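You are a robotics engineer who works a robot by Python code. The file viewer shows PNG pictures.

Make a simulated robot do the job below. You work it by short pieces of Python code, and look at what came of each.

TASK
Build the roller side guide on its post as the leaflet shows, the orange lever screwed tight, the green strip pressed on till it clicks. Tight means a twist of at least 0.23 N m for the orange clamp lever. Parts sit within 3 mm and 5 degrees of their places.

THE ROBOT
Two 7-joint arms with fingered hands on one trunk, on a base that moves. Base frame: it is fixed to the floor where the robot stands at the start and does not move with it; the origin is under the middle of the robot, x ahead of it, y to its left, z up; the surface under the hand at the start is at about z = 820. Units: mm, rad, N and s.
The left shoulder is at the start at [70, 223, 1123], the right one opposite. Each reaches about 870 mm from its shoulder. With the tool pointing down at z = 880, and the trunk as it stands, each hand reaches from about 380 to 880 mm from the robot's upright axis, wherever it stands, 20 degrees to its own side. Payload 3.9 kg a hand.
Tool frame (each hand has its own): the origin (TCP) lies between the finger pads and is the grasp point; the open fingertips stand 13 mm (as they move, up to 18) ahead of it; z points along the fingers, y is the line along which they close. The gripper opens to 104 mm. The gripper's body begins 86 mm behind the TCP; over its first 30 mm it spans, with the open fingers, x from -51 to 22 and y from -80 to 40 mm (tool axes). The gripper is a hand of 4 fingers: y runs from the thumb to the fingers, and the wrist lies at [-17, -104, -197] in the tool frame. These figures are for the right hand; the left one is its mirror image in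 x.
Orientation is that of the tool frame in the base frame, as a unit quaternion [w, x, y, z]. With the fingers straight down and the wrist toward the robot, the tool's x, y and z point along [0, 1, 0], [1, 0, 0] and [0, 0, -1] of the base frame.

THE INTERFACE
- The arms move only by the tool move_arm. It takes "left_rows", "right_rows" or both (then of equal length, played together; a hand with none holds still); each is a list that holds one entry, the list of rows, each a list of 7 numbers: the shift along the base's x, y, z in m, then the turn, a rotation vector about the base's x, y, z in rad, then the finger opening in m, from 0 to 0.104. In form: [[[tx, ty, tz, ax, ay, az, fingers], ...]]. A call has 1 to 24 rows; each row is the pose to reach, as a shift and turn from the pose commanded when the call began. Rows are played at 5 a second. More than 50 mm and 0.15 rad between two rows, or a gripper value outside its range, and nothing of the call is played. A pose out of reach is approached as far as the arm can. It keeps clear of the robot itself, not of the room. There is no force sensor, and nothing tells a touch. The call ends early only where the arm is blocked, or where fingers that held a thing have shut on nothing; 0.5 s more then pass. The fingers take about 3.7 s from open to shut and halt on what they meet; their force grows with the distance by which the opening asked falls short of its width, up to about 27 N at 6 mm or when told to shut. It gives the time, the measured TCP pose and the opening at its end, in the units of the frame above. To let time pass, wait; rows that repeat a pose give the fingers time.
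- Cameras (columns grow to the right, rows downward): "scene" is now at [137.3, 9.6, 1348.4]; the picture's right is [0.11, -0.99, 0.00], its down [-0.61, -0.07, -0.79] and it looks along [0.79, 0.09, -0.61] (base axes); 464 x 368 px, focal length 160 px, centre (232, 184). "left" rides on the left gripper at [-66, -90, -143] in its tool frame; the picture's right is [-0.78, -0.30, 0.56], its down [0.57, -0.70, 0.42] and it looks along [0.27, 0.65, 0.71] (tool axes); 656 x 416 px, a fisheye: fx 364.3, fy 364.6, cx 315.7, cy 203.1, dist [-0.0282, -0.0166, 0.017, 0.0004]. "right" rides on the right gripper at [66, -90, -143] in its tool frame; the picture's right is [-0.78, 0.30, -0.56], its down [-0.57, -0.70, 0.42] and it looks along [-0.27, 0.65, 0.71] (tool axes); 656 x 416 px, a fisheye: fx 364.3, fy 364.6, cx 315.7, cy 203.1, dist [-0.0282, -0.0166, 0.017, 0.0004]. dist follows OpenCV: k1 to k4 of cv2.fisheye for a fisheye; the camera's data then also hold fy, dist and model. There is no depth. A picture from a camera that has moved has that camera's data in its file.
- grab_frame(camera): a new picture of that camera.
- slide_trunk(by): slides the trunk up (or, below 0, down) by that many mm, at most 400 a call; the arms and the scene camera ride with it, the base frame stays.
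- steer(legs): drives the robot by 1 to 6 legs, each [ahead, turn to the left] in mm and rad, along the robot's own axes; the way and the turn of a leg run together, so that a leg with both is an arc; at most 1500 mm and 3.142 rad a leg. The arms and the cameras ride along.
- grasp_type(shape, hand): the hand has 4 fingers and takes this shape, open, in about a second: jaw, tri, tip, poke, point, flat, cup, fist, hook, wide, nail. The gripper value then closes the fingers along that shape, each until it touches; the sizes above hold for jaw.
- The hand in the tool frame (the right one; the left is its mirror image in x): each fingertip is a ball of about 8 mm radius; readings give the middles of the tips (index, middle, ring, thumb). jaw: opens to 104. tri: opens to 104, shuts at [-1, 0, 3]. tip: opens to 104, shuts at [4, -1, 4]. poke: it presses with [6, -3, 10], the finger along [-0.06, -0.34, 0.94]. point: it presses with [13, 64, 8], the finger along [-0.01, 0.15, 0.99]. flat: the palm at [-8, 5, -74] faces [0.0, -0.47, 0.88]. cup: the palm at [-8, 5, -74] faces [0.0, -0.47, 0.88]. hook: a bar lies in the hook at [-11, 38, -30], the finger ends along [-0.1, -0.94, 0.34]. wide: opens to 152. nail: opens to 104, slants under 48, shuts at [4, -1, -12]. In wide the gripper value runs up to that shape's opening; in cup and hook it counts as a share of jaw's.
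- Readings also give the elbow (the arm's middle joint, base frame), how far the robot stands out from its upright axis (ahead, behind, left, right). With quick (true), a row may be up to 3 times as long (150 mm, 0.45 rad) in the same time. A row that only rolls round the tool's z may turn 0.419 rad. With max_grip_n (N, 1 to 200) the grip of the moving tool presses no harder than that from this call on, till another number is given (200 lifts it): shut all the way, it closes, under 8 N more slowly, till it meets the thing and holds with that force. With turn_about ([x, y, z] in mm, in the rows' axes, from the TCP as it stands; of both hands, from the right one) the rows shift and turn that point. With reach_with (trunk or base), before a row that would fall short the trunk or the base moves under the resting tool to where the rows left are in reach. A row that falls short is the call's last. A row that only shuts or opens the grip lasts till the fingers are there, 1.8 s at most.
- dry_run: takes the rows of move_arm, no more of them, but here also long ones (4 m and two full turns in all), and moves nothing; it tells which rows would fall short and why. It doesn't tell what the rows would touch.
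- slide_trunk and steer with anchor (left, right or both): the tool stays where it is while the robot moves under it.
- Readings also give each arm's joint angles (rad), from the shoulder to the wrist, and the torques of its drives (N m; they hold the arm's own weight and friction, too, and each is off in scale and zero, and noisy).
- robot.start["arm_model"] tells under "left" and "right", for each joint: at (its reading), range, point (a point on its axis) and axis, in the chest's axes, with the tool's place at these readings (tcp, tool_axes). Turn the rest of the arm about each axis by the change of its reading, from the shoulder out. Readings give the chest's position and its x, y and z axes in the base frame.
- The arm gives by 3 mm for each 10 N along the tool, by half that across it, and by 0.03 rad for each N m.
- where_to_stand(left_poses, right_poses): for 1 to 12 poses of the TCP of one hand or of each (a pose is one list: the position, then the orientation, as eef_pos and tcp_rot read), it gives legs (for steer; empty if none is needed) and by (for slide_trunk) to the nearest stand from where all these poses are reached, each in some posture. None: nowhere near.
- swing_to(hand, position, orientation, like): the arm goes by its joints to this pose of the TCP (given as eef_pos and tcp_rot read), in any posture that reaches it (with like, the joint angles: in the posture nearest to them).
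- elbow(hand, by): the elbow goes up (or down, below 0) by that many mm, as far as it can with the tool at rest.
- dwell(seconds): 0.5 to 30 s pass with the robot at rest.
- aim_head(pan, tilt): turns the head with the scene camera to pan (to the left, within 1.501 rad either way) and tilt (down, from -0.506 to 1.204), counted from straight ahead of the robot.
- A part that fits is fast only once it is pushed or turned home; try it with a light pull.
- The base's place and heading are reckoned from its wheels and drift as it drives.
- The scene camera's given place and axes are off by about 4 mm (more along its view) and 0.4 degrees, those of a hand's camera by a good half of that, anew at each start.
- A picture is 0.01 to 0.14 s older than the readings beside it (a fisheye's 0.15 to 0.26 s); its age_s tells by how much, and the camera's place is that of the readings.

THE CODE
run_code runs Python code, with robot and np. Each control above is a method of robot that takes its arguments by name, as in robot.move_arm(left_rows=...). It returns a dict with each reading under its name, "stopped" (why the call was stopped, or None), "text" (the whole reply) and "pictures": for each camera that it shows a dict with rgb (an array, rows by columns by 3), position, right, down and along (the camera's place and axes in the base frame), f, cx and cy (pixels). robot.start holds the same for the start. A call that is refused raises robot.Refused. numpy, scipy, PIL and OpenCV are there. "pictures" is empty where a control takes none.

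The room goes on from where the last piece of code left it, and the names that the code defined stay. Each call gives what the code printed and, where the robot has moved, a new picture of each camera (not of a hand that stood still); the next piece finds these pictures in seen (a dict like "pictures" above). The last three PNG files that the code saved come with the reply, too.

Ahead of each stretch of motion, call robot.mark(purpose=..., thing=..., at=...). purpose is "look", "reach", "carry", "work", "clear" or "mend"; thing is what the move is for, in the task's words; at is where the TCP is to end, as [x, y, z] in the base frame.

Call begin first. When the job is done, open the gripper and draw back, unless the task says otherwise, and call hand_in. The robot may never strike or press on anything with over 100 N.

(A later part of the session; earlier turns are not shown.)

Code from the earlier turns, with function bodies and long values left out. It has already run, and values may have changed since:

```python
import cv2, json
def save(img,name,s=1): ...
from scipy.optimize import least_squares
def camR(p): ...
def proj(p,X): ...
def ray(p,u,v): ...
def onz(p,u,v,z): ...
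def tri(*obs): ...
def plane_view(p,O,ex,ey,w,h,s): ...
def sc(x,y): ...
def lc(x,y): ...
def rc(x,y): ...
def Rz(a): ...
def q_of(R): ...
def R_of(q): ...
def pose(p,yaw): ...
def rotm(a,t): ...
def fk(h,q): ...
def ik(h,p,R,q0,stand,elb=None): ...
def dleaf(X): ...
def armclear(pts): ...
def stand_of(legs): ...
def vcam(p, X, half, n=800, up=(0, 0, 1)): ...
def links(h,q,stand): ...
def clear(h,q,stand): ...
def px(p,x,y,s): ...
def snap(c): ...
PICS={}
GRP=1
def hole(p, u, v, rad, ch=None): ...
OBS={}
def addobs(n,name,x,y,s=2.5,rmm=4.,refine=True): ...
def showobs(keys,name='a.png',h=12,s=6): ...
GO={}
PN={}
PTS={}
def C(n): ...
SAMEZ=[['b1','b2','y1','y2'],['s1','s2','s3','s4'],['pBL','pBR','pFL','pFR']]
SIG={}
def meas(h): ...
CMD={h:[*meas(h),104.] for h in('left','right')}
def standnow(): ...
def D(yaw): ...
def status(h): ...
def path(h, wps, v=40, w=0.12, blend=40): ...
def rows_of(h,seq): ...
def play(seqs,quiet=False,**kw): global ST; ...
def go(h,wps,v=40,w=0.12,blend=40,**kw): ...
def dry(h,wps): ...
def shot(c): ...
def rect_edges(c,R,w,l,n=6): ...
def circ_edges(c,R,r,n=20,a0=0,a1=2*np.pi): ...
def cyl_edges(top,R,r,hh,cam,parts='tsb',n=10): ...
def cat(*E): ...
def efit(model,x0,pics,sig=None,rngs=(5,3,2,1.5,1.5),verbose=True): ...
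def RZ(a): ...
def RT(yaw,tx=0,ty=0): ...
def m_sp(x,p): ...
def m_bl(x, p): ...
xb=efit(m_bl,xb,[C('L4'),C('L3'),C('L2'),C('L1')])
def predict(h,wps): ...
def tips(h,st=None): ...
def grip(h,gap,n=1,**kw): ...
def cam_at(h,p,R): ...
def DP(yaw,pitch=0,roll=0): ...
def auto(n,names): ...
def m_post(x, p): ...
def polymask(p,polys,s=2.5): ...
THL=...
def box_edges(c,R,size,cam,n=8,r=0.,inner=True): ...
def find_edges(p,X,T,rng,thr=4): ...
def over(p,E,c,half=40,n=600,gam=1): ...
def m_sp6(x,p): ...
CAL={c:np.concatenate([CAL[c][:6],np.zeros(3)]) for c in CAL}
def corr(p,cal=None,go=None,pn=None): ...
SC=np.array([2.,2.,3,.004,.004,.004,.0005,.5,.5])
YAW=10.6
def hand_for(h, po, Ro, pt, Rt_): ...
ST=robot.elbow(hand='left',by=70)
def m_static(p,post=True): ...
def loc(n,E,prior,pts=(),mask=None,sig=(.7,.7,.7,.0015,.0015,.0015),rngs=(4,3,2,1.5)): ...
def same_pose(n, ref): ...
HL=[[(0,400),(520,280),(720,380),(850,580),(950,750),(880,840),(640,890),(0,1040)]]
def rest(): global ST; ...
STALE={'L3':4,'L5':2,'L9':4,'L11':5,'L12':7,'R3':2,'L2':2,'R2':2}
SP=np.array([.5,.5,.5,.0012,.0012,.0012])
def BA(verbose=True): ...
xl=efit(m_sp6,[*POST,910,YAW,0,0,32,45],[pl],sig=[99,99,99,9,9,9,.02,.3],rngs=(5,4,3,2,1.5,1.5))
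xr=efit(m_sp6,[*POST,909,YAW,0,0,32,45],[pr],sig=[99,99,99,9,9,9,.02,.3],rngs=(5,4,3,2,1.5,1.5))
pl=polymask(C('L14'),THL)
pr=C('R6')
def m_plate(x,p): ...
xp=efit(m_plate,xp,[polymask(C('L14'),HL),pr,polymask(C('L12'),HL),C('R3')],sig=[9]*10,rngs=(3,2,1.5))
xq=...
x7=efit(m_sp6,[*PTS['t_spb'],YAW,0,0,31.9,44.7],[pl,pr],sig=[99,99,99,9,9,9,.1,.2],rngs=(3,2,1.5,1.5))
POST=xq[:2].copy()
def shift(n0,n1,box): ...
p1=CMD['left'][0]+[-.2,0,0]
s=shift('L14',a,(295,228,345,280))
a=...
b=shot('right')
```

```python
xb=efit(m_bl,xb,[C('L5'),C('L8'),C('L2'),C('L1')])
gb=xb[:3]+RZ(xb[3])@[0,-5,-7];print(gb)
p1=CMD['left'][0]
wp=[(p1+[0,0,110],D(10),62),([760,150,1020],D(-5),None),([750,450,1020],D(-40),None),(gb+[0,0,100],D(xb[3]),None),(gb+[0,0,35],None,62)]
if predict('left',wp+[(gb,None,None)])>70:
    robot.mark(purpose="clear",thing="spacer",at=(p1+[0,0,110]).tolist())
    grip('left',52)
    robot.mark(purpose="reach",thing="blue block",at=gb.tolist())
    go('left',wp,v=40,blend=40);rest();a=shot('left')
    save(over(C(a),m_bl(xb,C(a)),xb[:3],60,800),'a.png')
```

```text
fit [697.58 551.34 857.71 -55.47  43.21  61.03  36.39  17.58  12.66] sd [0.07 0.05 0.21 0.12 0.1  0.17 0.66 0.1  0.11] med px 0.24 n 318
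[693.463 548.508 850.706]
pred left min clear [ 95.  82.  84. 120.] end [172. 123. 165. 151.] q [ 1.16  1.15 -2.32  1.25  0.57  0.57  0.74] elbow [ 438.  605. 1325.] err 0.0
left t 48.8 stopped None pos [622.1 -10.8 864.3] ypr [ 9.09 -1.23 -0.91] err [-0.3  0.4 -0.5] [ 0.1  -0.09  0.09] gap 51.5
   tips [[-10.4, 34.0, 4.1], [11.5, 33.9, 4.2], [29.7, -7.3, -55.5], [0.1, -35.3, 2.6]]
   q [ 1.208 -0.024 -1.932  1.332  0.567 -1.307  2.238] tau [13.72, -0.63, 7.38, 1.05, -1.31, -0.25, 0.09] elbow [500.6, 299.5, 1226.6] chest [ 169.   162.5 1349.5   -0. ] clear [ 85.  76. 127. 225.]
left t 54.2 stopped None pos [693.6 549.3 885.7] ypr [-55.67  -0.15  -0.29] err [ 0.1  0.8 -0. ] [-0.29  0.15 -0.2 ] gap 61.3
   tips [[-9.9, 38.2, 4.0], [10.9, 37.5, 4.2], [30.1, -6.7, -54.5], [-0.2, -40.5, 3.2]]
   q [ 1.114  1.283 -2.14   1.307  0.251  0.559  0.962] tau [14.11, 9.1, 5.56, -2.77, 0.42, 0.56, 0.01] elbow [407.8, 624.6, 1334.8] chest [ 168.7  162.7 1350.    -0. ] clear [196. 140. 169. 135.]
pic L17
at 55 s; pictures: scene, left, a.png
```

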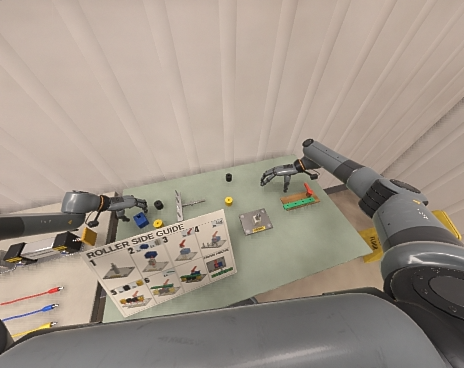

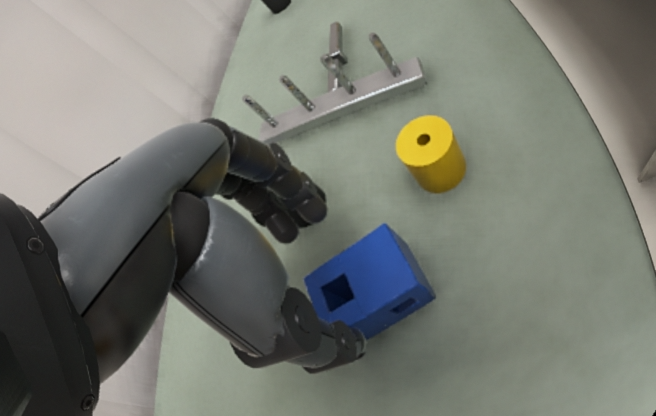

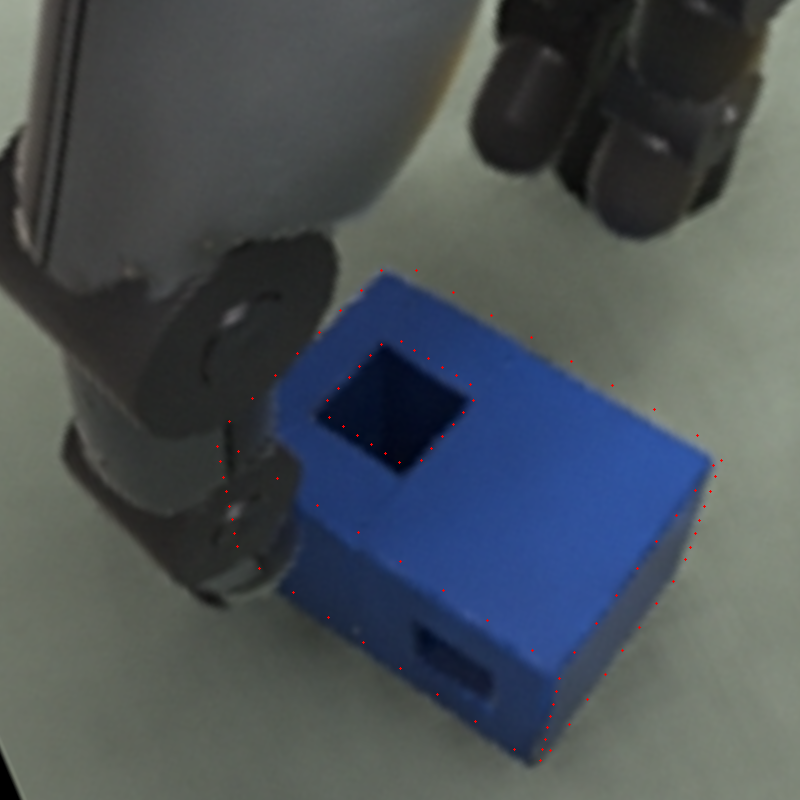

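```python
auto('L17',['y2']);auto('L16',['s1','s2','b1']);BA()
def m_bl(x,p):
    R=RZ(x[3]);l=R.T@(p['position']-x[:3]);s=np.sign(l[0]);vis=abs(l[0])>60
    e=rect_edges(x[:3]+R@[s*x[4]/2,-x[9],-x[10]],R[:,[1,2,0]],x[11],x[11])
    return cat(box_edges(x[:3]+R@[0,-x[8],-x[6]/2],R,[x[4],x[5],x[6]],p['position'],n=12,r=1.5,inner=False),rect_edges(x[:3],R,x[7],x[7]),(e[0],e[1]*vis))
THO=[[(430,480),(560,480),(700,600),(725,700),(770,720),(805,790),(880,800),(925,850),(910,900),(780,935),(640,915),(430,710)]]
ps=[polymask(C('L17'),THO),C('L5'),C('L8'),C('L2')]
xb=efit(m_bl,[*xb[:9],28,17,13.5],ps)
save(np.hstack([over(p,m_bl(xb,p),xb[:3]-[10,8,15],50,550) for p in ps[:3]]),'a.png')
```

```text
L17 y2 [0.4 2.5]; 
L16 s1 [-0.9  2. ]; L16 s2 [-0.5  1.7]; L16 b1 [-0.   1.1]; 
L0 rms 0.35 [ 0.2 -0.2 -0.2 -0.6  0.9 -0.6] [('pFR', [-0.1, -0.8])]
L1 rms 0.31 [ 0.3  0.1  0.3 -0.2 -1.2  0.4] [('BR', [-0.3, -1.1])]
L11 rms 0.01 [ 1.5 -0.9  0.5 -0.2 -0.4 -0.1] []
L12 rms 0.16 [ 0.2  0.6  2.9  1.5  0.1 -1.1] []
L14 rms 0.16 [-0.5  0.2 -0.3  0.3  0.4  0.2] []
L16 rms 0.08 [-0.1 -0.5  0.4 -0.4 -0.4 -0.2] []
L17 rms 0.04 [ 0.1 -0.3  0.2 -0.4 -0.2 -0. ] []
L2 rms 0.08 [-0.   0.2 -0.4  0.8  0.5  1. ] []
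L3 rms 0.02 [ 1.7  0.8  0.3  0.3 -0.7  0.3] []
L5 rms 0.02 [-0.1  0.6 -0.4  0.4  0.1  0.1] []
L8 rms 0.04 [-0.4  0.1 -0.3  0.1  0.5 -0.1] []
L9 rms 0.01 [ 0.8  1.3  0.6  0.3 -0.2  0.1] []
R0 rms 0.27 [-0.4  0.  -0.1  0.7  1.2  0.6] [('BR', [-0.5, 0.8])]
R1 rms 0.15 [-0.1  0.1 -0.2  0.7  0.2  0.5] []
R2 rms 0.26 [ 0.6  0.7 -0.2 -0.2 -1.4 -0.3] []
R3 rms 0.19 [ 0.8  0.1 -0.2  0.2 -1.9  0.1] []
R4 rms 0.21 [ 0.  -0.1  0.1 -0.1 -0.2 -0.3] []
R6 rms 0.19 [ 0.3  0.1  0.2  0.1 -0.3 -0.7] []
cost 37.679150729916685
left [ 0.154  0.44  -3.498] [ 0.036 -0.099 -0.024]
right [ 1.212  2.43  -2.642] [ 0.081  0.056 -0.19 ]
{0: array([-3.664, -0.948, -0.002])}
{'BR': [420.6, 110.8, 821.7], 'TR': [567.4, 145.9, 1084.8], 'b1': [917.8, 99.4, 856.8], 'b2': [766.4, 476.0, 856.9], 'pBL': [661.1, 55.6, 836.3], 'pBR': [681.4, -52.8, 836.3], 'pFL': [582.5, 40.7, 836.4], 'pFR': [602.8, -67.7, 836.1], 's1': [691.9, -185.1, 845.9], 's2': [699.9, -228.4, 845.9], 's3': [708.0, -272.0, 845.9], 's4': [716.1, -315.3, 845.9], 't_spb': [621.8, -7.5, 908.0], 't_spt': [622.9, -7.4, 953.2], 't_stud': [622.0, -7.7, 928.8], 'y1': [750.2, 113.7, 856.8], 'y2': [654.8, 455.5, 856.8]}
fit [698.27 551.96 857.03 -55.16  44.06  61.48  35.95  17.47  12.83  27.61  17.25  13.65] sd [0.07 0.05 0.13 0.09 0.08 0.09 0.37 0.09 0.09 0.14 0.34 0.22] med px 0.24 n 343
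at 55 s; pictures: a.png
```

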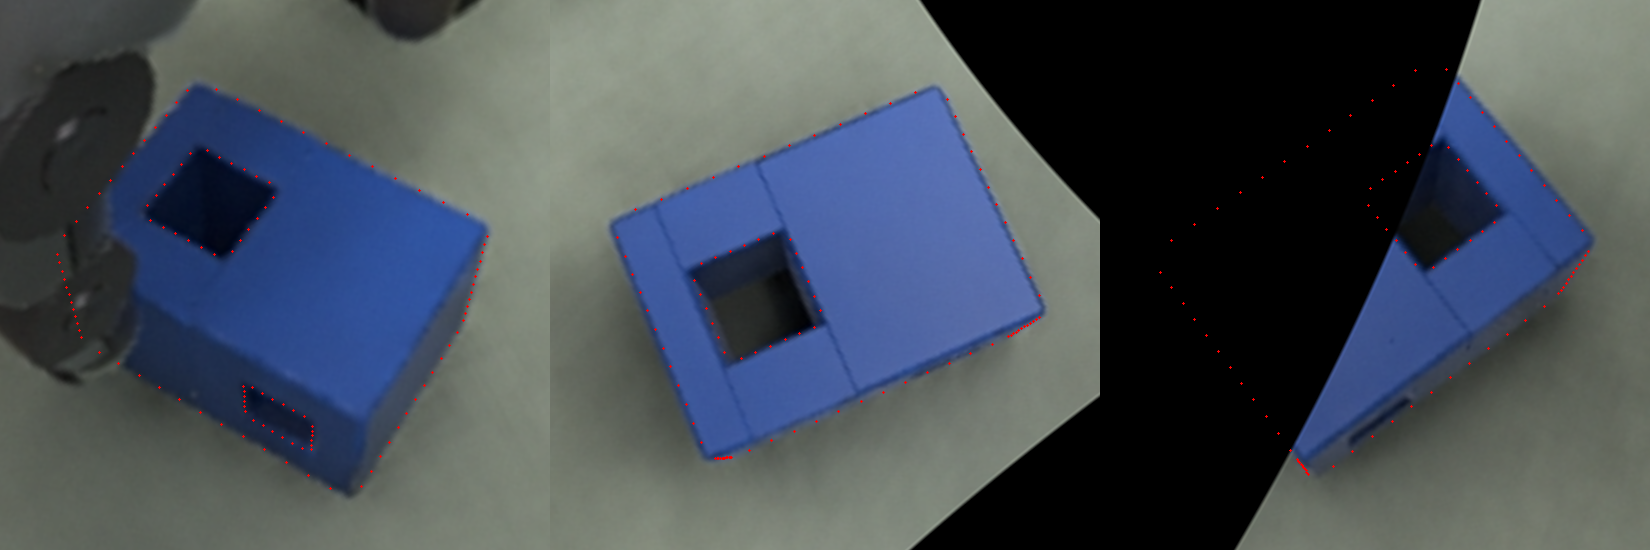

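```python
pr=C('R6')
xp=efit(m_plate,xp,[polymask(C('L14'),HL),pr,polymask(C('L12'),HL),C('R3'),polymask(C('L16'),HL)],sig=[9]*10,rngs=(3,2,1.5))
xq=efit(m_post,xq,[C('L12'),C('R4'),C('R3')],sig=[9,9,.01,.2,.2,.01,.3],rngs=(3,2,1.5));POST=xq[:2].copy()
gb=xb[:3]+RZ(xb[3])@[0,-6,-7.5];print(gb)
go('left',[(gb,D(xb[3]),58)],v=14,quiet=True)
grip('left',25,max_grip_n=18)
hov=np.array([*POST,0])+RZ(YAW)@[0,-6,0]+[0,0,935+28.5]
wp=[(gb+[0,0,70],None,None),([755,450,1020],D(-40),None),([765,150,1020],D(-5),None),(hov+[0,0,40],D(YAW),None),(hov,None,None)]
if predict('left',wp)>70:
    robot.mark(purpose="carry",thing="blue block",at=(hov-[0,0,59]).tolist())
    go('left',wp,v=35,blend=35);rest();a=shot('left');b=shot('right')
    save(np.hstack([over(C(n),None,[*POST,940],65,800) for n in(a,b)]),'a.png')
    predict('left',[(hov-[0,0,60],None,None)])
```

```text
fit [631.92  -6.04 832.06  10.57 106.41 136.54  -0.19 -46.14  14.25  60.12] sd [0.04 0.06 0.09 0.05 0.09 0.11 9.   0.07 0.1  0.13] med px 0.19 n 422
fit [622.17  -7.71 906.     8.11   3.82  20.     3.69] sd [0.05 0.08 0.01 0.06 0.08 0.01 0.24] med px 0.14 n 110
[693.35  548.531 849.529]
left t 57.4 stopped None pos [693.1 549.9 848.4] ypr [-54.98  -0.04  -0.25] err [-0.2  1.4 -1.1] [-0.18  0.18  0.18] gap 38.6
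   tips [[-10.6, 26.4, 3.8], [11.3, 26.8, 3.8], [30.0, -6.8, -58.9], [-0.5, -27.0, 3.2]]
   q [ 1.012  1.192 -2.089  1.201  0.312  0.562  0.906] tau [14.1, 9.07, 5.92, -3.61, 0.45, 0.74, 0.11] elbow [416.9, 615.0, 1304.4] chest [ 169.   162.7 1349.9   -0. ] clear [165. 125. 175. 153.]
pred left min clear [182.  98.  98. 123.] end [222. 150. 162. 244.] q [ 1.78 -0.01 -2.03  1.62  1.06 -1.18  2.43] elbow [ 524.  258. 1380.] err 0.0
left t 62.6 stopped None pos [623.5 -13.6 962.1] ypr [10.55 -0.09  0.07] err [ 0.2  0.  -1.4] [ 0.09 -0.07 -0.05] gap 36.0
   tips [[-9.3, 26.4, 4.0], [11.0, 26.1, 4.1], [30.3, -5.5, -64.2], [-0.6, -29.4, 2.7]]
   q [ 1.676  0.035 -1.967  1.614  0.974 -1.267  2.381] tau [14.31, 4.89, 7.6, -1.84, -1.44, -0.29, 0.16] elbow [530.1, 274.5, 1357.9] chest [ 169.2  162.5 1350.    -0. ] clear [204. 143. 163. 243.]
pic L18
pic R8
pred left min clear [158. 110. 141. 236.] end [158. 110. 141. 236.] q [ 1.56 -0.07 -2.07  1.46  0.92 -1.2   2.4 ] elbow [ 520.  261. 1316.] err 0.0
at 63 s; pictures: scene, left, a.png
```

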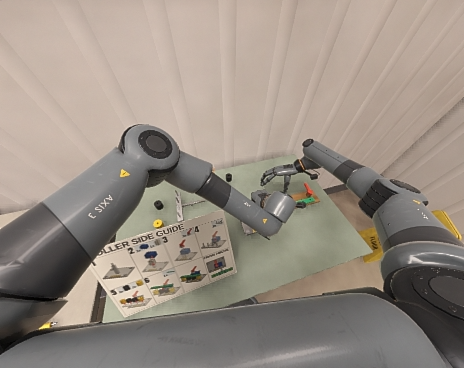

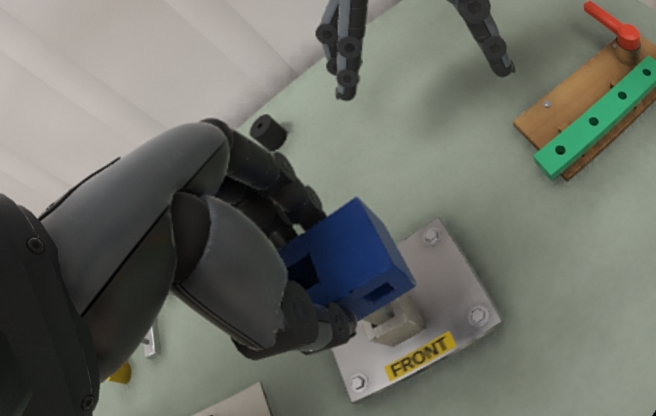

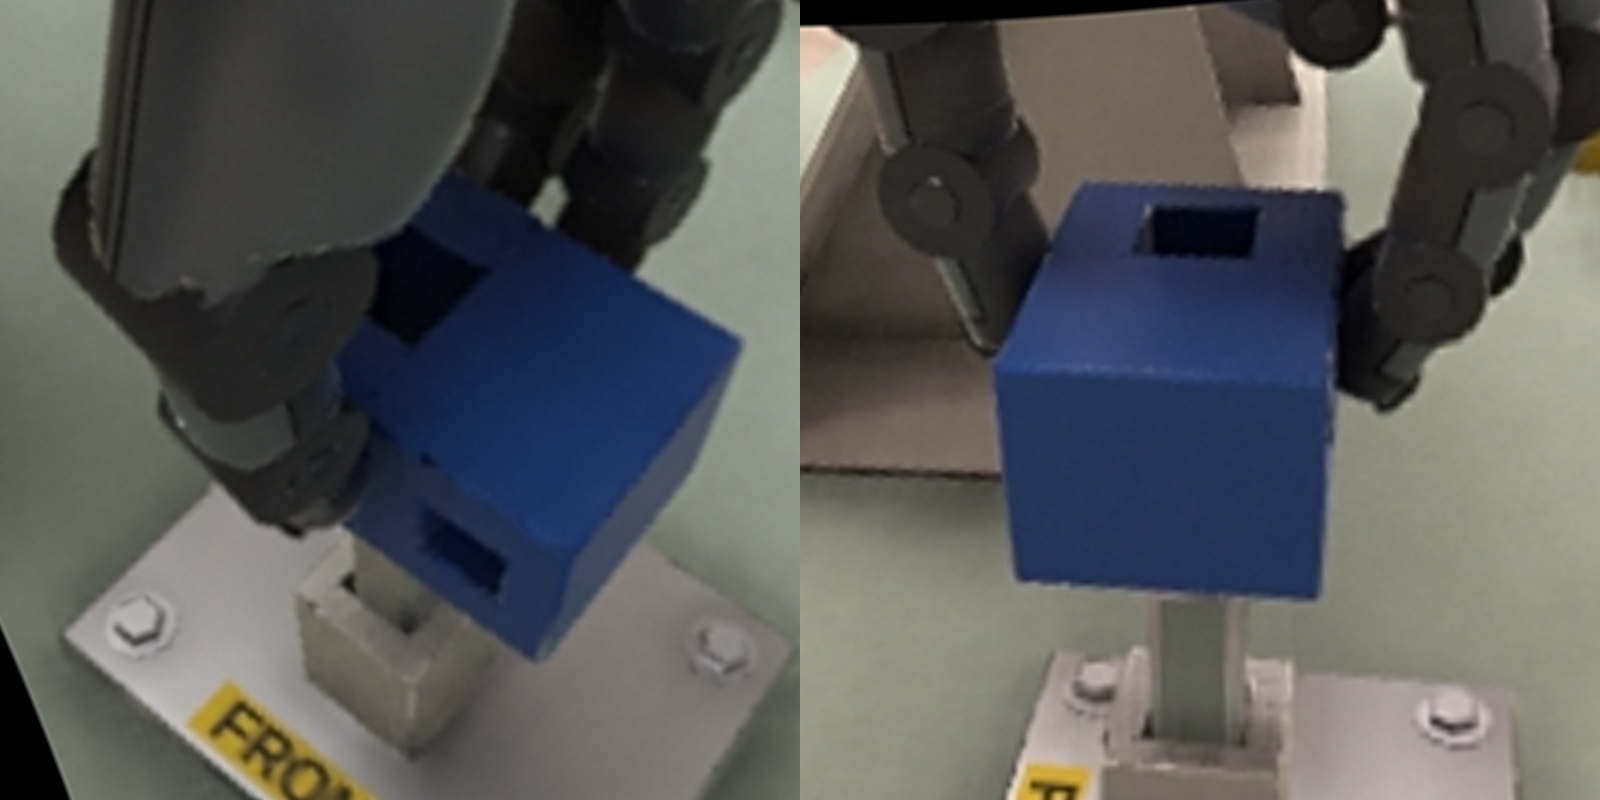

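```python
HB=[[(0,400),(520,280),(720,380),(900,480),(1060,720),(1080,830),(980,880),(640,900),(0,1040)]]
loc(a,lambda p:m_static(p,False),np.zeros(6),['s1','s2','s3','b1'],HB);pr=loc(b,lambda p:m_static(p,False),same_pose(b,'R6'),['y1'],sig=(.3,.3,.3,.001,.001,.001))
THB=[[(430,480),(560,480),(700,600),(725,695),(765,720),(790,765),(850,760),(895,795),(890,850),(770,895),(640,905),(430,710)]]
pl=polymask(C(a),THB)
def m_bl6(x,p):
    R=RT(*x[3:6]);top=x[:3]+R[:,2]*x[8];l=R.T@(p['position']-top);s=np.sign(l[0]);vis=abs(l[0])>60
    e=rect_edges(top+R@[s*x[6]/2,-x[10],-x[11]],R[:,[1,2,0]],13.6,13.6)
    return cat(box_edges(top+R@[0,-x[9],-x[8]/2],R,x[6:9],p['position'],n=12,r=1.5,inner=False),rect_edges(top,R,17.4,17.4),(e[0],e[1]*vis))
x8=efit(m_bl6,[*POST,934,YAW,0,0,44,61.5,36,12.9,27.5,18],[pl,pr],sig=[99,99,99,9,9,9,.3,.3,.5,.2,.4,.5],rngs=(6,4,3,2,1.5,1.5))
print(x8[:2]-POST)
save(np.hstack([over(p,cat(m_bl6(x8,p),m_static(p)),x8[:3]+[0,-5,5],65,800) for p in(pl,pr)]),'a.png')
```

```text
loc L18 [-0.24  0.52  0.48] [-0.2 -0.3 -0.1] med 0.13 73 [[0.1, -0.2], [-0.1, -0.0], [0.0, -0.1], [0.0, -0.1]]
loc R8 [-0.26  0.63  0.46] [ 1.9  0.8 -0.5] med 0.17 89 [[0.1, 0.0]]
fit [621.83  -6.92 935.23  11.25   1.75   0.04  43.75  61.58  36.09  12.88  27.76  17.71] sd [0.11 0.15 0.16 0.16 0.19 0.21 0.12 0.22 0.18 0.14 0.15 0.25] med px 0.22 n 169
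[-0.336  0.793]
at 63 s; pictures: a.png
```

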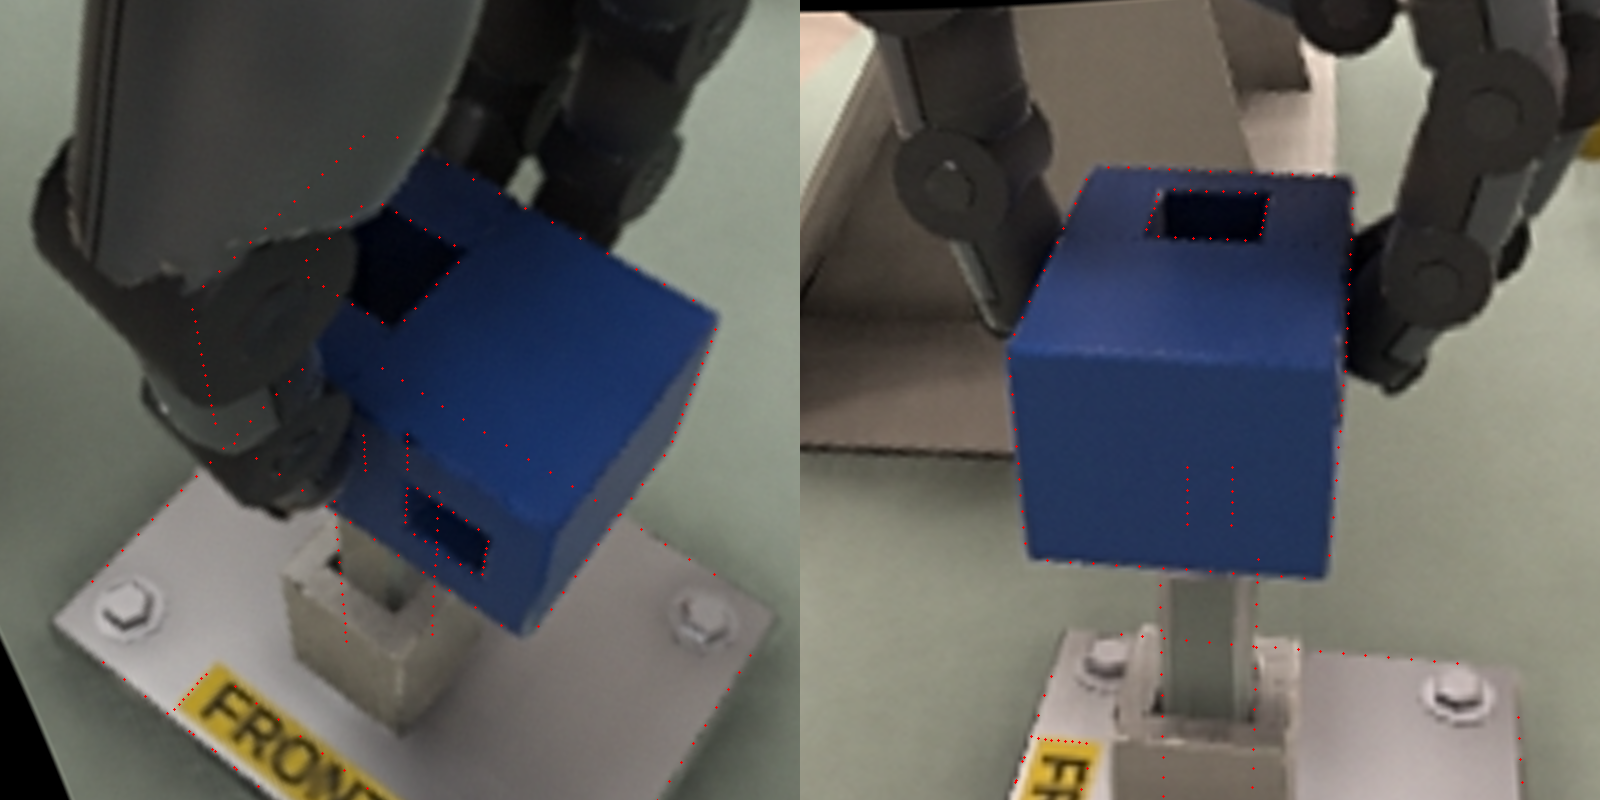

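```python
p1,R1_=hand_for('left',x8[:3],RT(*x8[3:6]),[*POST,920],RZ(YAW))
go('left',[(p1,R1_,None),(p1-[0,0,20],None,None)],v=5,blend=2)
a=shot('left');s=shift('L18',a,(330,185,420,310));print(s)
if abs(s[0]).max()<=2 and abs(meas('left')[0][2]-CMD['left'][0][2])<2:
    go('left',[(p1-[0,0,44.5],None,None)],v=7)
rest();a=shot('left');print(shift('L18',a,(330,185,420,310)))
b=shot('right')
loc(a,lambda p:m_static(p,False),np.zeros(6),['s1','s2','b1'],HB);pr=loc(b,lambda p:m_static(p,False),same_pose(b,'R6'),['y1'],sig=(.3,.3,.3,.001,.001,.001))
pl=polymask(C(a),THB)
x9=efit(m_bl6,[*POST,meas('left')[0][2]-27,YAW,0,0,*x8[6:]],[pl,pr],sig=[99,99,99,9,9,9,.3,.3,.5,.2,.4,.5],rngs=(6,4,3,2,1.5,1.5))
save(np.hstack([over(p,cat(m_bl6(x9,p)),x9[:3]+[0,-5,5],65,800) for p in(pl,pr)]),'a.png')
```

```text
left t 65.2 stopped None pos [624.4 -12.9 927.8] ypr [ 9.9   0.48 -1.75] err [ 0.9  0.7 -0.7] [-0.06  0.19 -0.05] gap 36.0
   tips [[-9.3, 26.4, 4.0], [11.0, 26.1, 4.1], [30.3, -5.5, -64.2], [0.2, -27.9, 3.2]]
   q [ 1.599  0.007 -2.025  1.553  0.895 -1.208  2.409] tau [14.51, 4.19, 7.23, -2.15, -1.22, -0.46, 0.06] elbow [529.8, 275.1, 1334.4] chest [ 169.1  162.3 1350.    -0. ] clear [175. 117. 141. 232.]
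pic L19
(array([ 0, -1]), 0.99)
left t 66.6 stopped None pos [624.6 -12.7 905.4] ypr [ 9.9   0.32 -1.76] err [1.1 0.9 1.4] [-0.05  0.03 -0.05] gap 36.0
   tips [[-9.3, 26.4, 4.0], [11.0, 26.1, 4.1], [30.3, -5.5, -64.2], [-0.7, -27.8, 2.4]]
   q [ 1.508 -0.019 -2.035  1.478  0.834 -1.21   2.389] tau [12.46, 2.73, 6.31, -0.66, -0.47, -0.19, 0.0] elbow [524.2, 277.4, 1308.4] chest [ 167.4  162.2 1351.7   -0. ] clear [150. 103. 135. 230.]
pic L20
(array([ 0, -1]), 0.97)
pic R9
loc L20 [-1.31 -0.11  1.53] [ 0.1 -0.1 -1.4] med 0.13 59 [[0.1, -0.1], [-0.0, -0.0], [0.0, -0.3]]
loc R9 [-0.02  0.52  0.3 ] [ 1.7  1.  -0.3] med 0.24 72 [[0.1, -0.1]]
fit [622.4   -8.03 877.31  10.81   0.04  -0.04  43.66  61.46  36.2   12.85  27.81  17.83] sd [0.12 0.15 0.18 0.16 0.21 0.24 0.12 0.23 0.2  0.14 0.14 0.27] med px 0.22 n 169
at 67 s; pictures: scene, left, a.png
```

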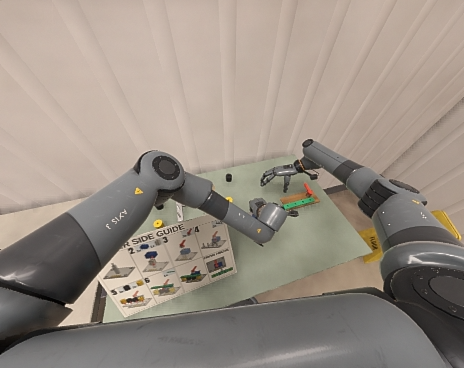

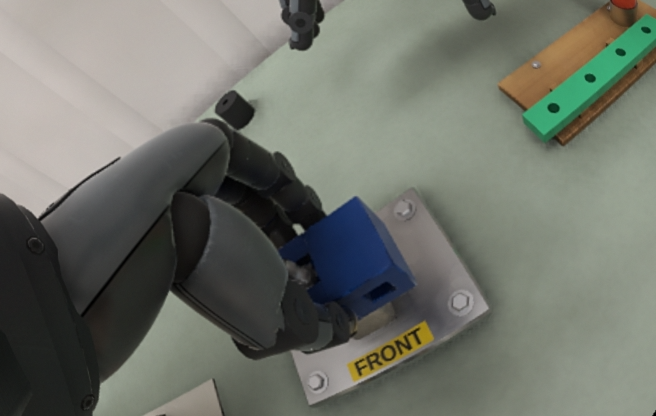

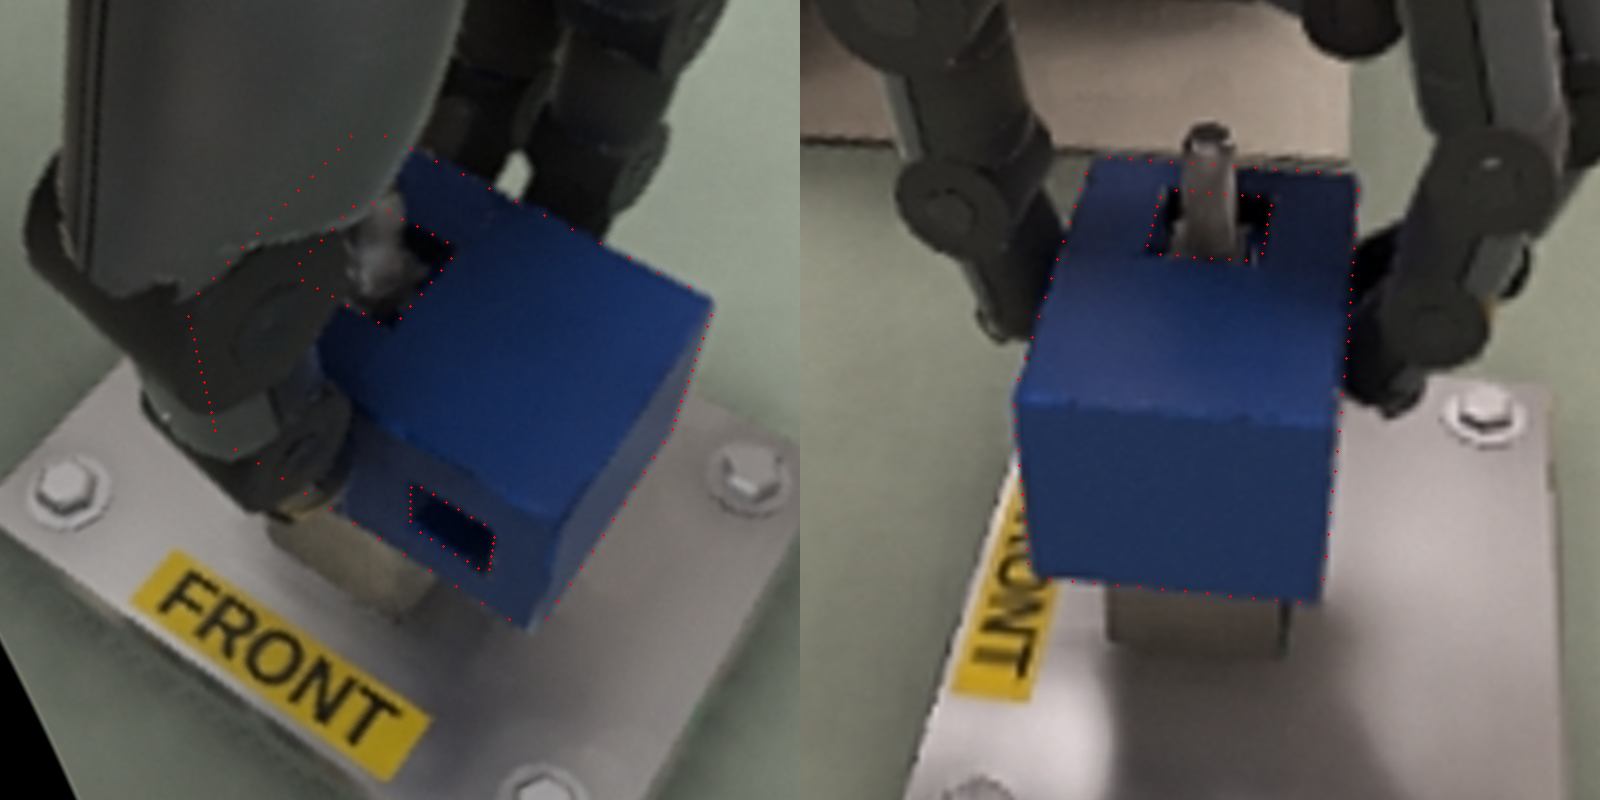

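```python
c0=[765,-310,865]
V={n:vcam(C(n),c0,60,560) for n in('L18','L14','R2','L1','L12','R1')}
save(np.vstack([np.hstack([V[n]['rgb'] for n in('L18','L14','R2')]),np.hstack([V[n]['rgb'] for n in('L1','L12','R1')])]),'a.png')
```

```text
at 67 s; pictures: a.png
```

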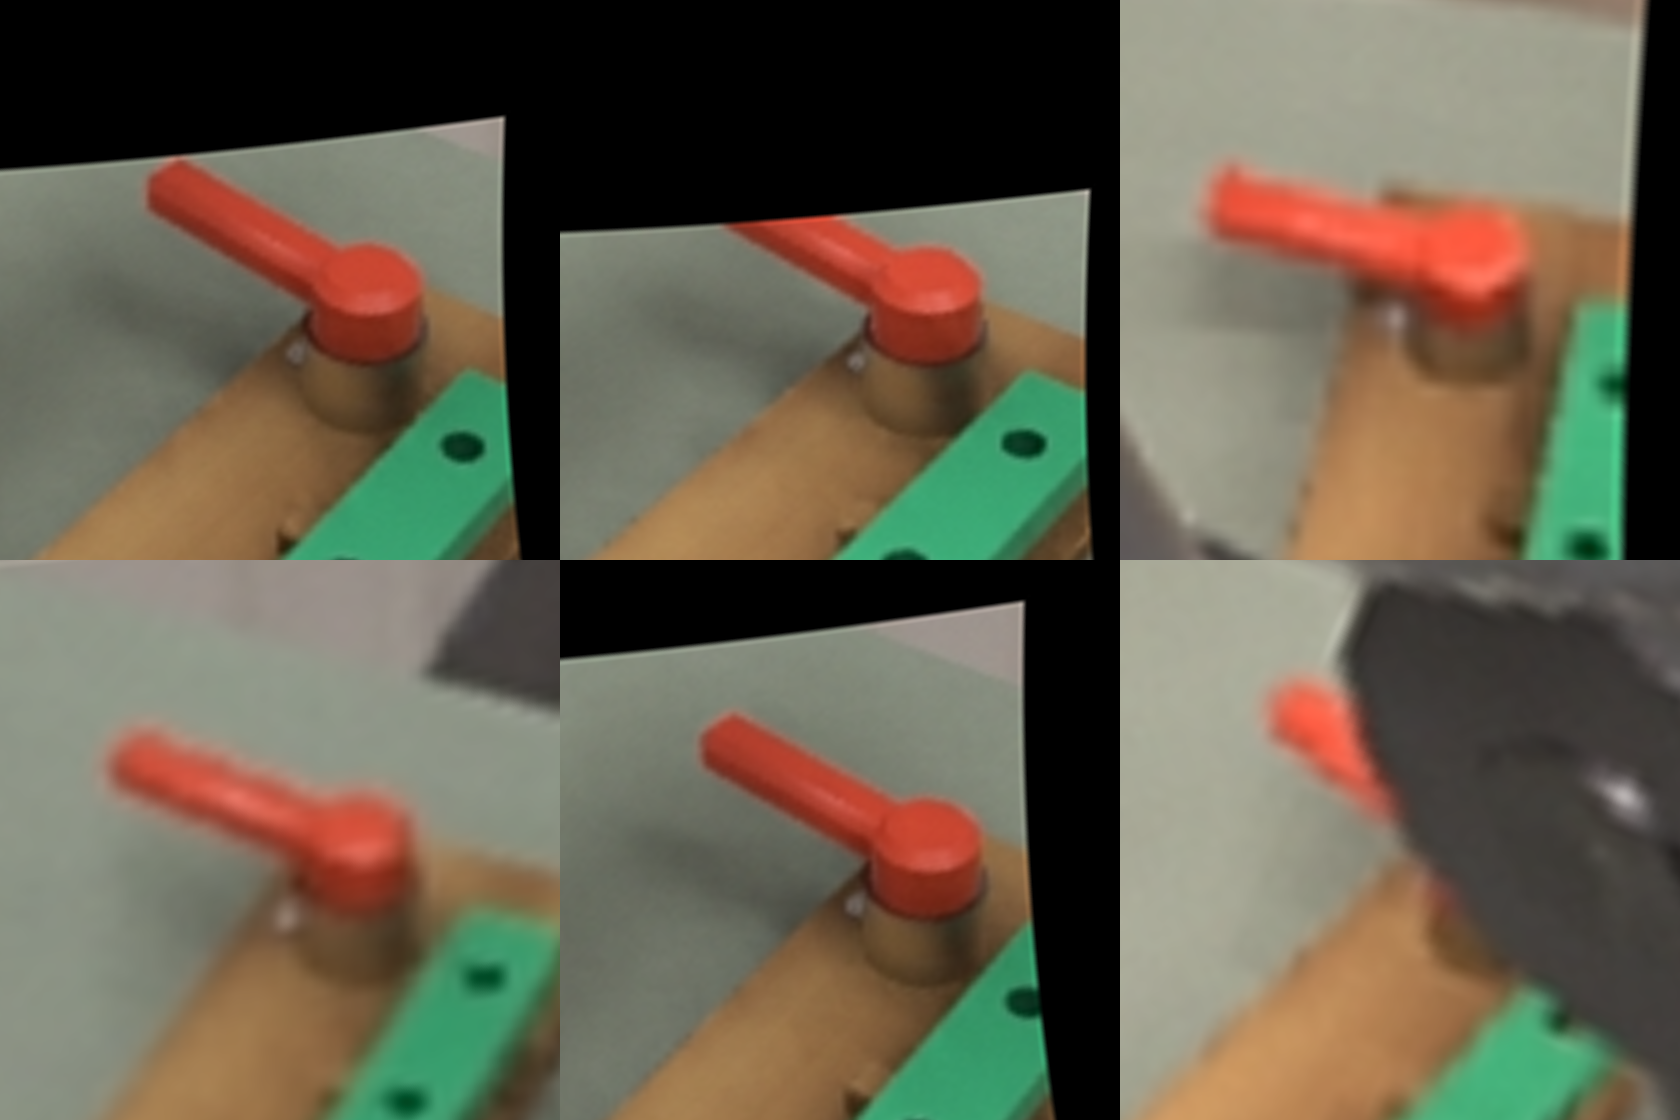

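```python
hub=tri((V['L18'],368,273),(V['L14'],930-560,276),(V['R2'],1472-1120,238),(V['L1'],360,826-560),(V['L12'],928-560,828-560));print(hub)
tip=tri((V['L18'],163,180),(V['R2'],1216-1120,203),(V['L1'],122,758-560),(V['L12'],716-560,734-560),(V['R1'],1295-1120,704-560));print(tip)
d=tip[0]-hub[0];print(d,np.degrees(np.arctan2(d[1],d[0])))
def m_lv(x,p):
    R=np.eye(3);b=x[:3]
    return cat(cyl_edges(b+[0,0,x[4]],R,x[3],x[4],p['position'],'sb',6),cyl_edges(b+[0,0,x[4]+x[6]],R,x[5],x[6],p['position'],'sb',5))
xv=efit(m_lv,[*hub[0][:2],hub[0][2]-34,13.3,18,12,13],[C(n) for n in('L18','L14','L12','R2','L1')],sig=[9,9,9,1,3,1,.1],rngs=(3,2,1.5,1.5))
save(np.hstack([over(C(n),m_lv(xv,C(n)),xv[:3]+[0,0,15],35,550) for n in('L18','L14','R2')]),'a.png')
q=np.array(ST['right_joint angles'])
for y in range(130,-200,-20):
    q,e,pts=ik('right',[622,-8,945],D(y),q,standnow());print(y,q.round(2),'%.1f'%e,pts[3].round(),clear('right',q,standnow()))
```

```text
(array([ 756.061, -328.429,  861.755]), [array([1.2, 0.4]), array([-0.8, -0.6]), array([-2.4,  1.7]), array([ 1.8, -3.5]), array([0.1, 2.3])])
(array([ 810.506, -316.633,  864.31 ]), [array([0.5, 1.6]), array([ 1.5, -3.3]), array([ 2.8, -2.2]), array([1.3, 5. ]), array([-7. , -2.7])])
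[54.445 11.797  2.556] 12.225277388594954
fit [ 756.02 -327.56  827.49   13.7    20.34   12.07   13.  ] sd [0.38 0.45 0.55 0.11 0.3  0.13 0.1 ] med px 0.23 n 223
130 [ 0.82  1.02 -1.11  1.73  1.89 -1.3  -1.59] 0.0 [ 432. -268. 1265.] [388. 233. 191. 274.]
110 [ 0.74  1.13 -1.08  1.84  1.86 -1.07 -1.31] 0.0 [ 407. -290. 1272.] [414. 240. 192. 263.]
90 [ 0.67  1.23 -1.08  1.98  1.72 -0.82 -0.95] 0.0 [ 381. -309. 1282.] [436. 239. 190. 244.]
70 [ 0.53  1.28 -1.05  2.11  1.35 -0.63 -0.42] 0.0 [ 352. -321. 1278.] [449. 233. 186. 217.]
50 [ 0.26  1.21 -0.87  2.17  0.83 -0.68  0.15] 0.0 [ 312. -319. 1239.] [448. 225. 179. 185.]
30 [ 0.08  1.05 -0.75  2.2   0.43 -0.85  0.56] 0.0 [ 278. -301. 1191.] [429. 207. 171. 149.]
10 [-0.    0.87 -0.73  2.2   0.13 -1.08  0.88] 0.0 [ 259. -270. 1151.] [398. 181. 163. 112.]
-10 [-0.01  0.71 -0.74  2.16 -0.09 -1.32  1.14] 0.0 [ 255. -234. 1118.] [358. 149. 149.  77.]
-30 [ 0.01  0.54 -0.76  2.08 -0.24 -1.56  1.37] 0.0 [ 262. -192. 1093.] [314. 114. 114.  54.]
-50 [ 0.05  0.38 -0.74  1.97 -0.35 -1.78  1.58] 0.0 [ 274. -148. 1077.] [270.  78.  78.  64.]
-70 [ 0.08  0.19 -0.67  1.83 -0.44 -1.96  1.76] 0.0 [ 286.  -97. 1067.] [225.  40.  40.  97.]
-90 [ 0.06 -0.2  -0.4   1.63 -0.8  -1.96  1.79] 0.0 [ 281.    7. 1072.] [172.  22.  32. 136.]
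-110 [ 0.1  -0.35 -0.22  1.53 -0.91 -1.96  2.  ] 16.6 [ 291.   46. 1086.] [154.  22.  53. 166.]
-130 [ 0.11 -0.35 -0.17  1.51 -0.82 -1.96  2.3 ] 49.8 [ 294.   45. 1086.] [152.  33.  61. 188.]
-150 [ 0.14 -0.35 -0.11  1.5  -0.68 -1.96  2.63] 76.8 [ 301.   43. 1087.] [149.  48.  77. 211.]
-170 [ 0.18 -0.35 -0.03  1.5  -0.51 -1.96  2.95] 94.7 [ 311.   42. 1089.] [145.  69. 102. 235.]
-190 [ 1.65 -0.35  2.52  1.06 -1.89 -1.66  2.95] 25.2 [ 500.   98. 1321.] [190. 178. 207. 298.]
at 67 s; pictures: a.png
```

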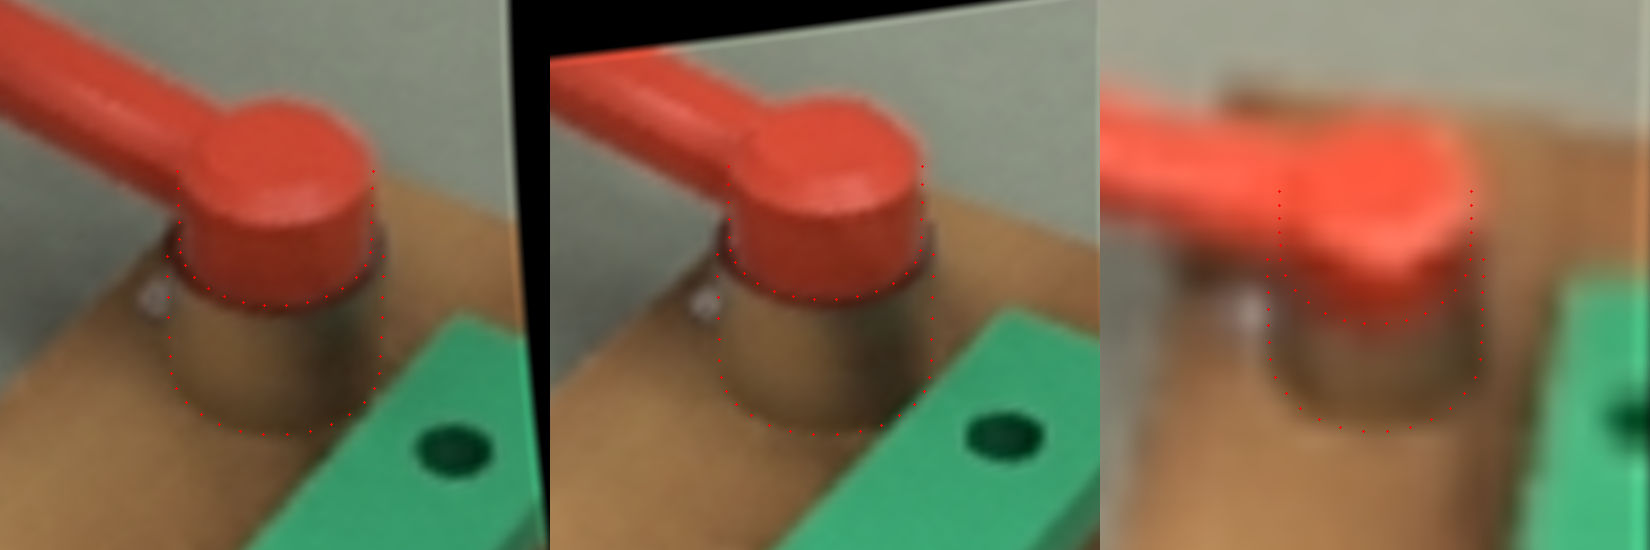

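```python
LV=np.array([756,-327.6,827.5])
gl=LV+[0,0,17]
w1=[([760,-200,960],D(20),70),(gl+[0,0,70],D(-72),56)]
w2=w1+[(gl,None,None)]
w3=w2+[(gl+[0,0,60],None,None),([680,-150,975],D(20),None),([622,-8,975],D(120),None),([622,-8,935],None,None)]
w4=w3+[([622,-8,935],D(10),None)]
for w in(w1,w2,w3,w4): predict('right',w)
dry('right',w2)
PP=np.array([[622,-8,913],[622,-8,930],[622,-8,970],[582,40,834],[680,-53,834]])
for p,y,pi,ro in [([760,190,960],-45,0,0),([770,170,940],-55,0,0),([760,160,940],-55,10,-10),([780,140,940],-65,10,-10),([790,200,940],-65,5,-10)]:
    c=cam_at('left',p,DP(y,pi,ro));d=PP[1]-c['position']
    print(p,y,pi,ro,c['position'].round(),'az %.0f el %.0f d %.0f'%(np.degrees(np.arctan2(d[1],d[0])),np.degrees(np.arcsin(-d[2]/np.linalg.norm(d))),np.linalg.norm(d)),proj(c,PP).round().tolist())
    predict('left',[(CMD['left'][0]+[0,0,70],None,None),([760,100,1000],D(-10),None),(p,DP(y,pi,ro),None)])
```

```text
pred right min clear [428. 349. 349. 325.] end [438. 358. 358. 432.] q [ 0.52  1.02 -0.9   1.36  0.5  -1.29  1.87] elbow [ 379. -283. 1221.] err 0.0
pred right min clear [409. 349. 349. 325.] end [409. 361. 363. 441.] q [ 0.53  0.87 -0.99  1.11  0.44 -1.14  1.9 ] elbow [ 392. -253. 1191.] err 0.0
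pred right min clear [401. 233. 192. 269.] end [401. 233. 193. 269.] q [ 0.86  1.09 -1.21  1.76  1.94 -1.12 -1.49] elbow [ 429. -277. 1280.] err 0.0
pred right min clear [406. 185. 163. 109.] end [411. 185. 163. 109.] q [ 0.1   0.99 -0.86  2.18  0.12 -1.01  1.03] elbow [ 281. -290. 1177.] err 0.0
every row is in reach
right fingertips at the last pose, as now bent (base frame): [[786.0, -380.0, 841.0], [764.0, -388.0, 840.0], [741.0, -395.0, 845.0], [737.0, -271.0, 844.0]]
[760, 190, 960] -45 0 0 [ 648.  206. 1105.] az -97 el 39 d 277 [[598.0, 49.0], [597.0, 31.0], [592.0, -17.0], [641.0, 167.0], [538.0, 77.0]]
pred left min clear [164.  78.  78.  87.] end [235. 134. 134.  95.] q [ 1.57  0.74 -2.2   1.61  0.4  -0.16  1.54] elbow [ 530.  481. 1384.] err 0.0
[770, 170, 940] -55 0 0 [ 662.  205. 1085.] az -101 el 35 d 267 [[566.0, 25.0], [563.0, 5.0], [552.0, -45.0], [628.0, 140.0], [506.0, 69.0]]
pred left min clear [163.  77.  77.  89.] end [224. 151. 154. 107.] q [ 1.55  0.62 -2.24  1.43  0.42  0.02  1.43] elbow [ 539.  452. 1367.] err 0.0
[760, 160, 940] -55 10 -10 [ 659.  231. 1076.] az -99 el 31 d 283 [[560.0, 90.0], [558.0, 71.0], [550.0, 21.0], [612.0, 204.0], [501.0, 137.0]]
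pred left min clear [164.  78.  78.  84.] end [171. 141. 161. 110.] q [ 1.26  0.73 -1.93  1.36  0.16  0.19  1.48] elbow [ 515.  500. 1305.] err 0.0
[780, 140, 940] -65 10 -10 [ 693.  228. 1076.] az -107 el 31 d 286 [[549.0, 87.0], [546.0, 68.0], [538.0, 20.0], [609.0, 192.0], [487.0, 142.0]]
pred left min clear [163.  76.  76.  97.] end [188. 169. 202. 142.] q [ 1.36  0.56 -2.1   1.11  0.33  0.45  1.39] elbow [ 535.  448. 1311.] err 0.0
[790, 200, 940] -65 5 -10 [ 708.  276. 1086.] az -107 el 28 d 336 [[533.0, 40.0], [530.0, 24.0], [523.0, -18.0], [589.0, 133.0], [478.0, 91.0]]
pred left min clear [163.  76.  76. 104.] end [215. 194. 227. 168.] q [ 1.46  0.58 -2.29  1.1   0.43  0.55  1.38] elbow [ 538.  451. 1337.] err 0.0
at 67 s; pictures: scene
```

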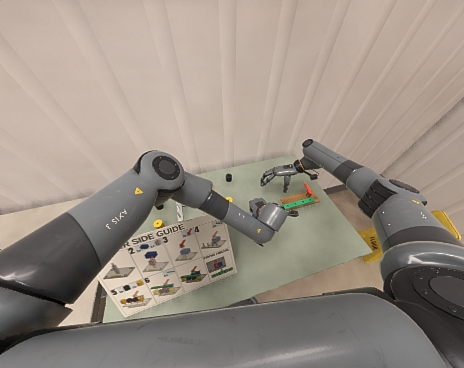

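```python
BLK=x9.copy()
LW=([775,140,945],DP(-60,12,-14),None)
wl=[(CMD['left'][0]+[0,0,80],None,None),([790,70,1020],D(-10),None),LW]
wr=[([770,-200,965],D(20),70),(gl+[0,0,65],D(-73),54)]
if predict('left',wl)>78:
    robot.mark(purpose="clear",thing="blue block",at=LW[0])
    grip('left',62,quiet=True)
    ST=robot.grasp_type(shape='tri',hand='right')
    robot.mark(purpose="reach",thing="orange clamp lever",at=gl.tolist())
    play({'left':path('left',wl,v=28,w=.1,blend=30),'right':path('right',wr,v=30,w=.12)})
    rest();a=shot('left');b=shot('right')
    save(PICS[a]['rgb'],'a.png',2.5);save(PICS[b]['rgb'],'b.png',2.5)
```

```text
pred left min clear [163. 104. 104. 111.] end [185. 160. 188. 137.] q [ 1.35  0.6  -2.08  1.19  0.45  0.41  1.33] elbow [ 532.  460. 1312.] err 0.0
left t 74.6 stopped None pos [775.  141.9 945.6] ypr [-59.75 -11.97 -14.24] err [0.  1.9 0.6] [-0.09  0.22  0.2 ] gap 63.6
   tips [[-9.4, 38.2, 4.0], [10.9, 38.4, 3.6], [30.5, -7.7, -53.8], [0.8, -40.0, 3.4]]
   q [ 1.356  0.611 -2.077  1.208  0.443  0.401  1.333] tau [20.13, 5.86, 7.74, -2.34, 0.18, 0.65, 0.08] elbow [530.7, 464.9, 1313.3] chest [ 169.   162.8 1349.4   -0. ] clear [186. 161. 188. 137.]
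right t 74.6 stopped None pos [ 757.7 -327.7  909.3] ypr [-73.2    0.08   0.24] err [ 1.7 -0.1 -0.2] [ 0.15 -0.21 -0.2 ] gap 54.2
   tips [[10.0, 34.5, 4.2], [-11.0, 34.5, 3.6], [-29.1, -6.5, -54.0], [0.2, -35.8, 2.6]]
   q [ 0.632  1.089 -1.112  1.374  0.606 -1.237  1.981] tau [14.07, 9.03, 6.67, 2.02, -1.25, -0.18, -0.06] elbow [395.2, -288.3, 1244.7] chest [ 169.   162.8 1349.4   -0. ] clear [444. 359. 359. 433.]
pic L21
pic R10
at 75 s; pictures: scene, right, left, a.png, b.png
```

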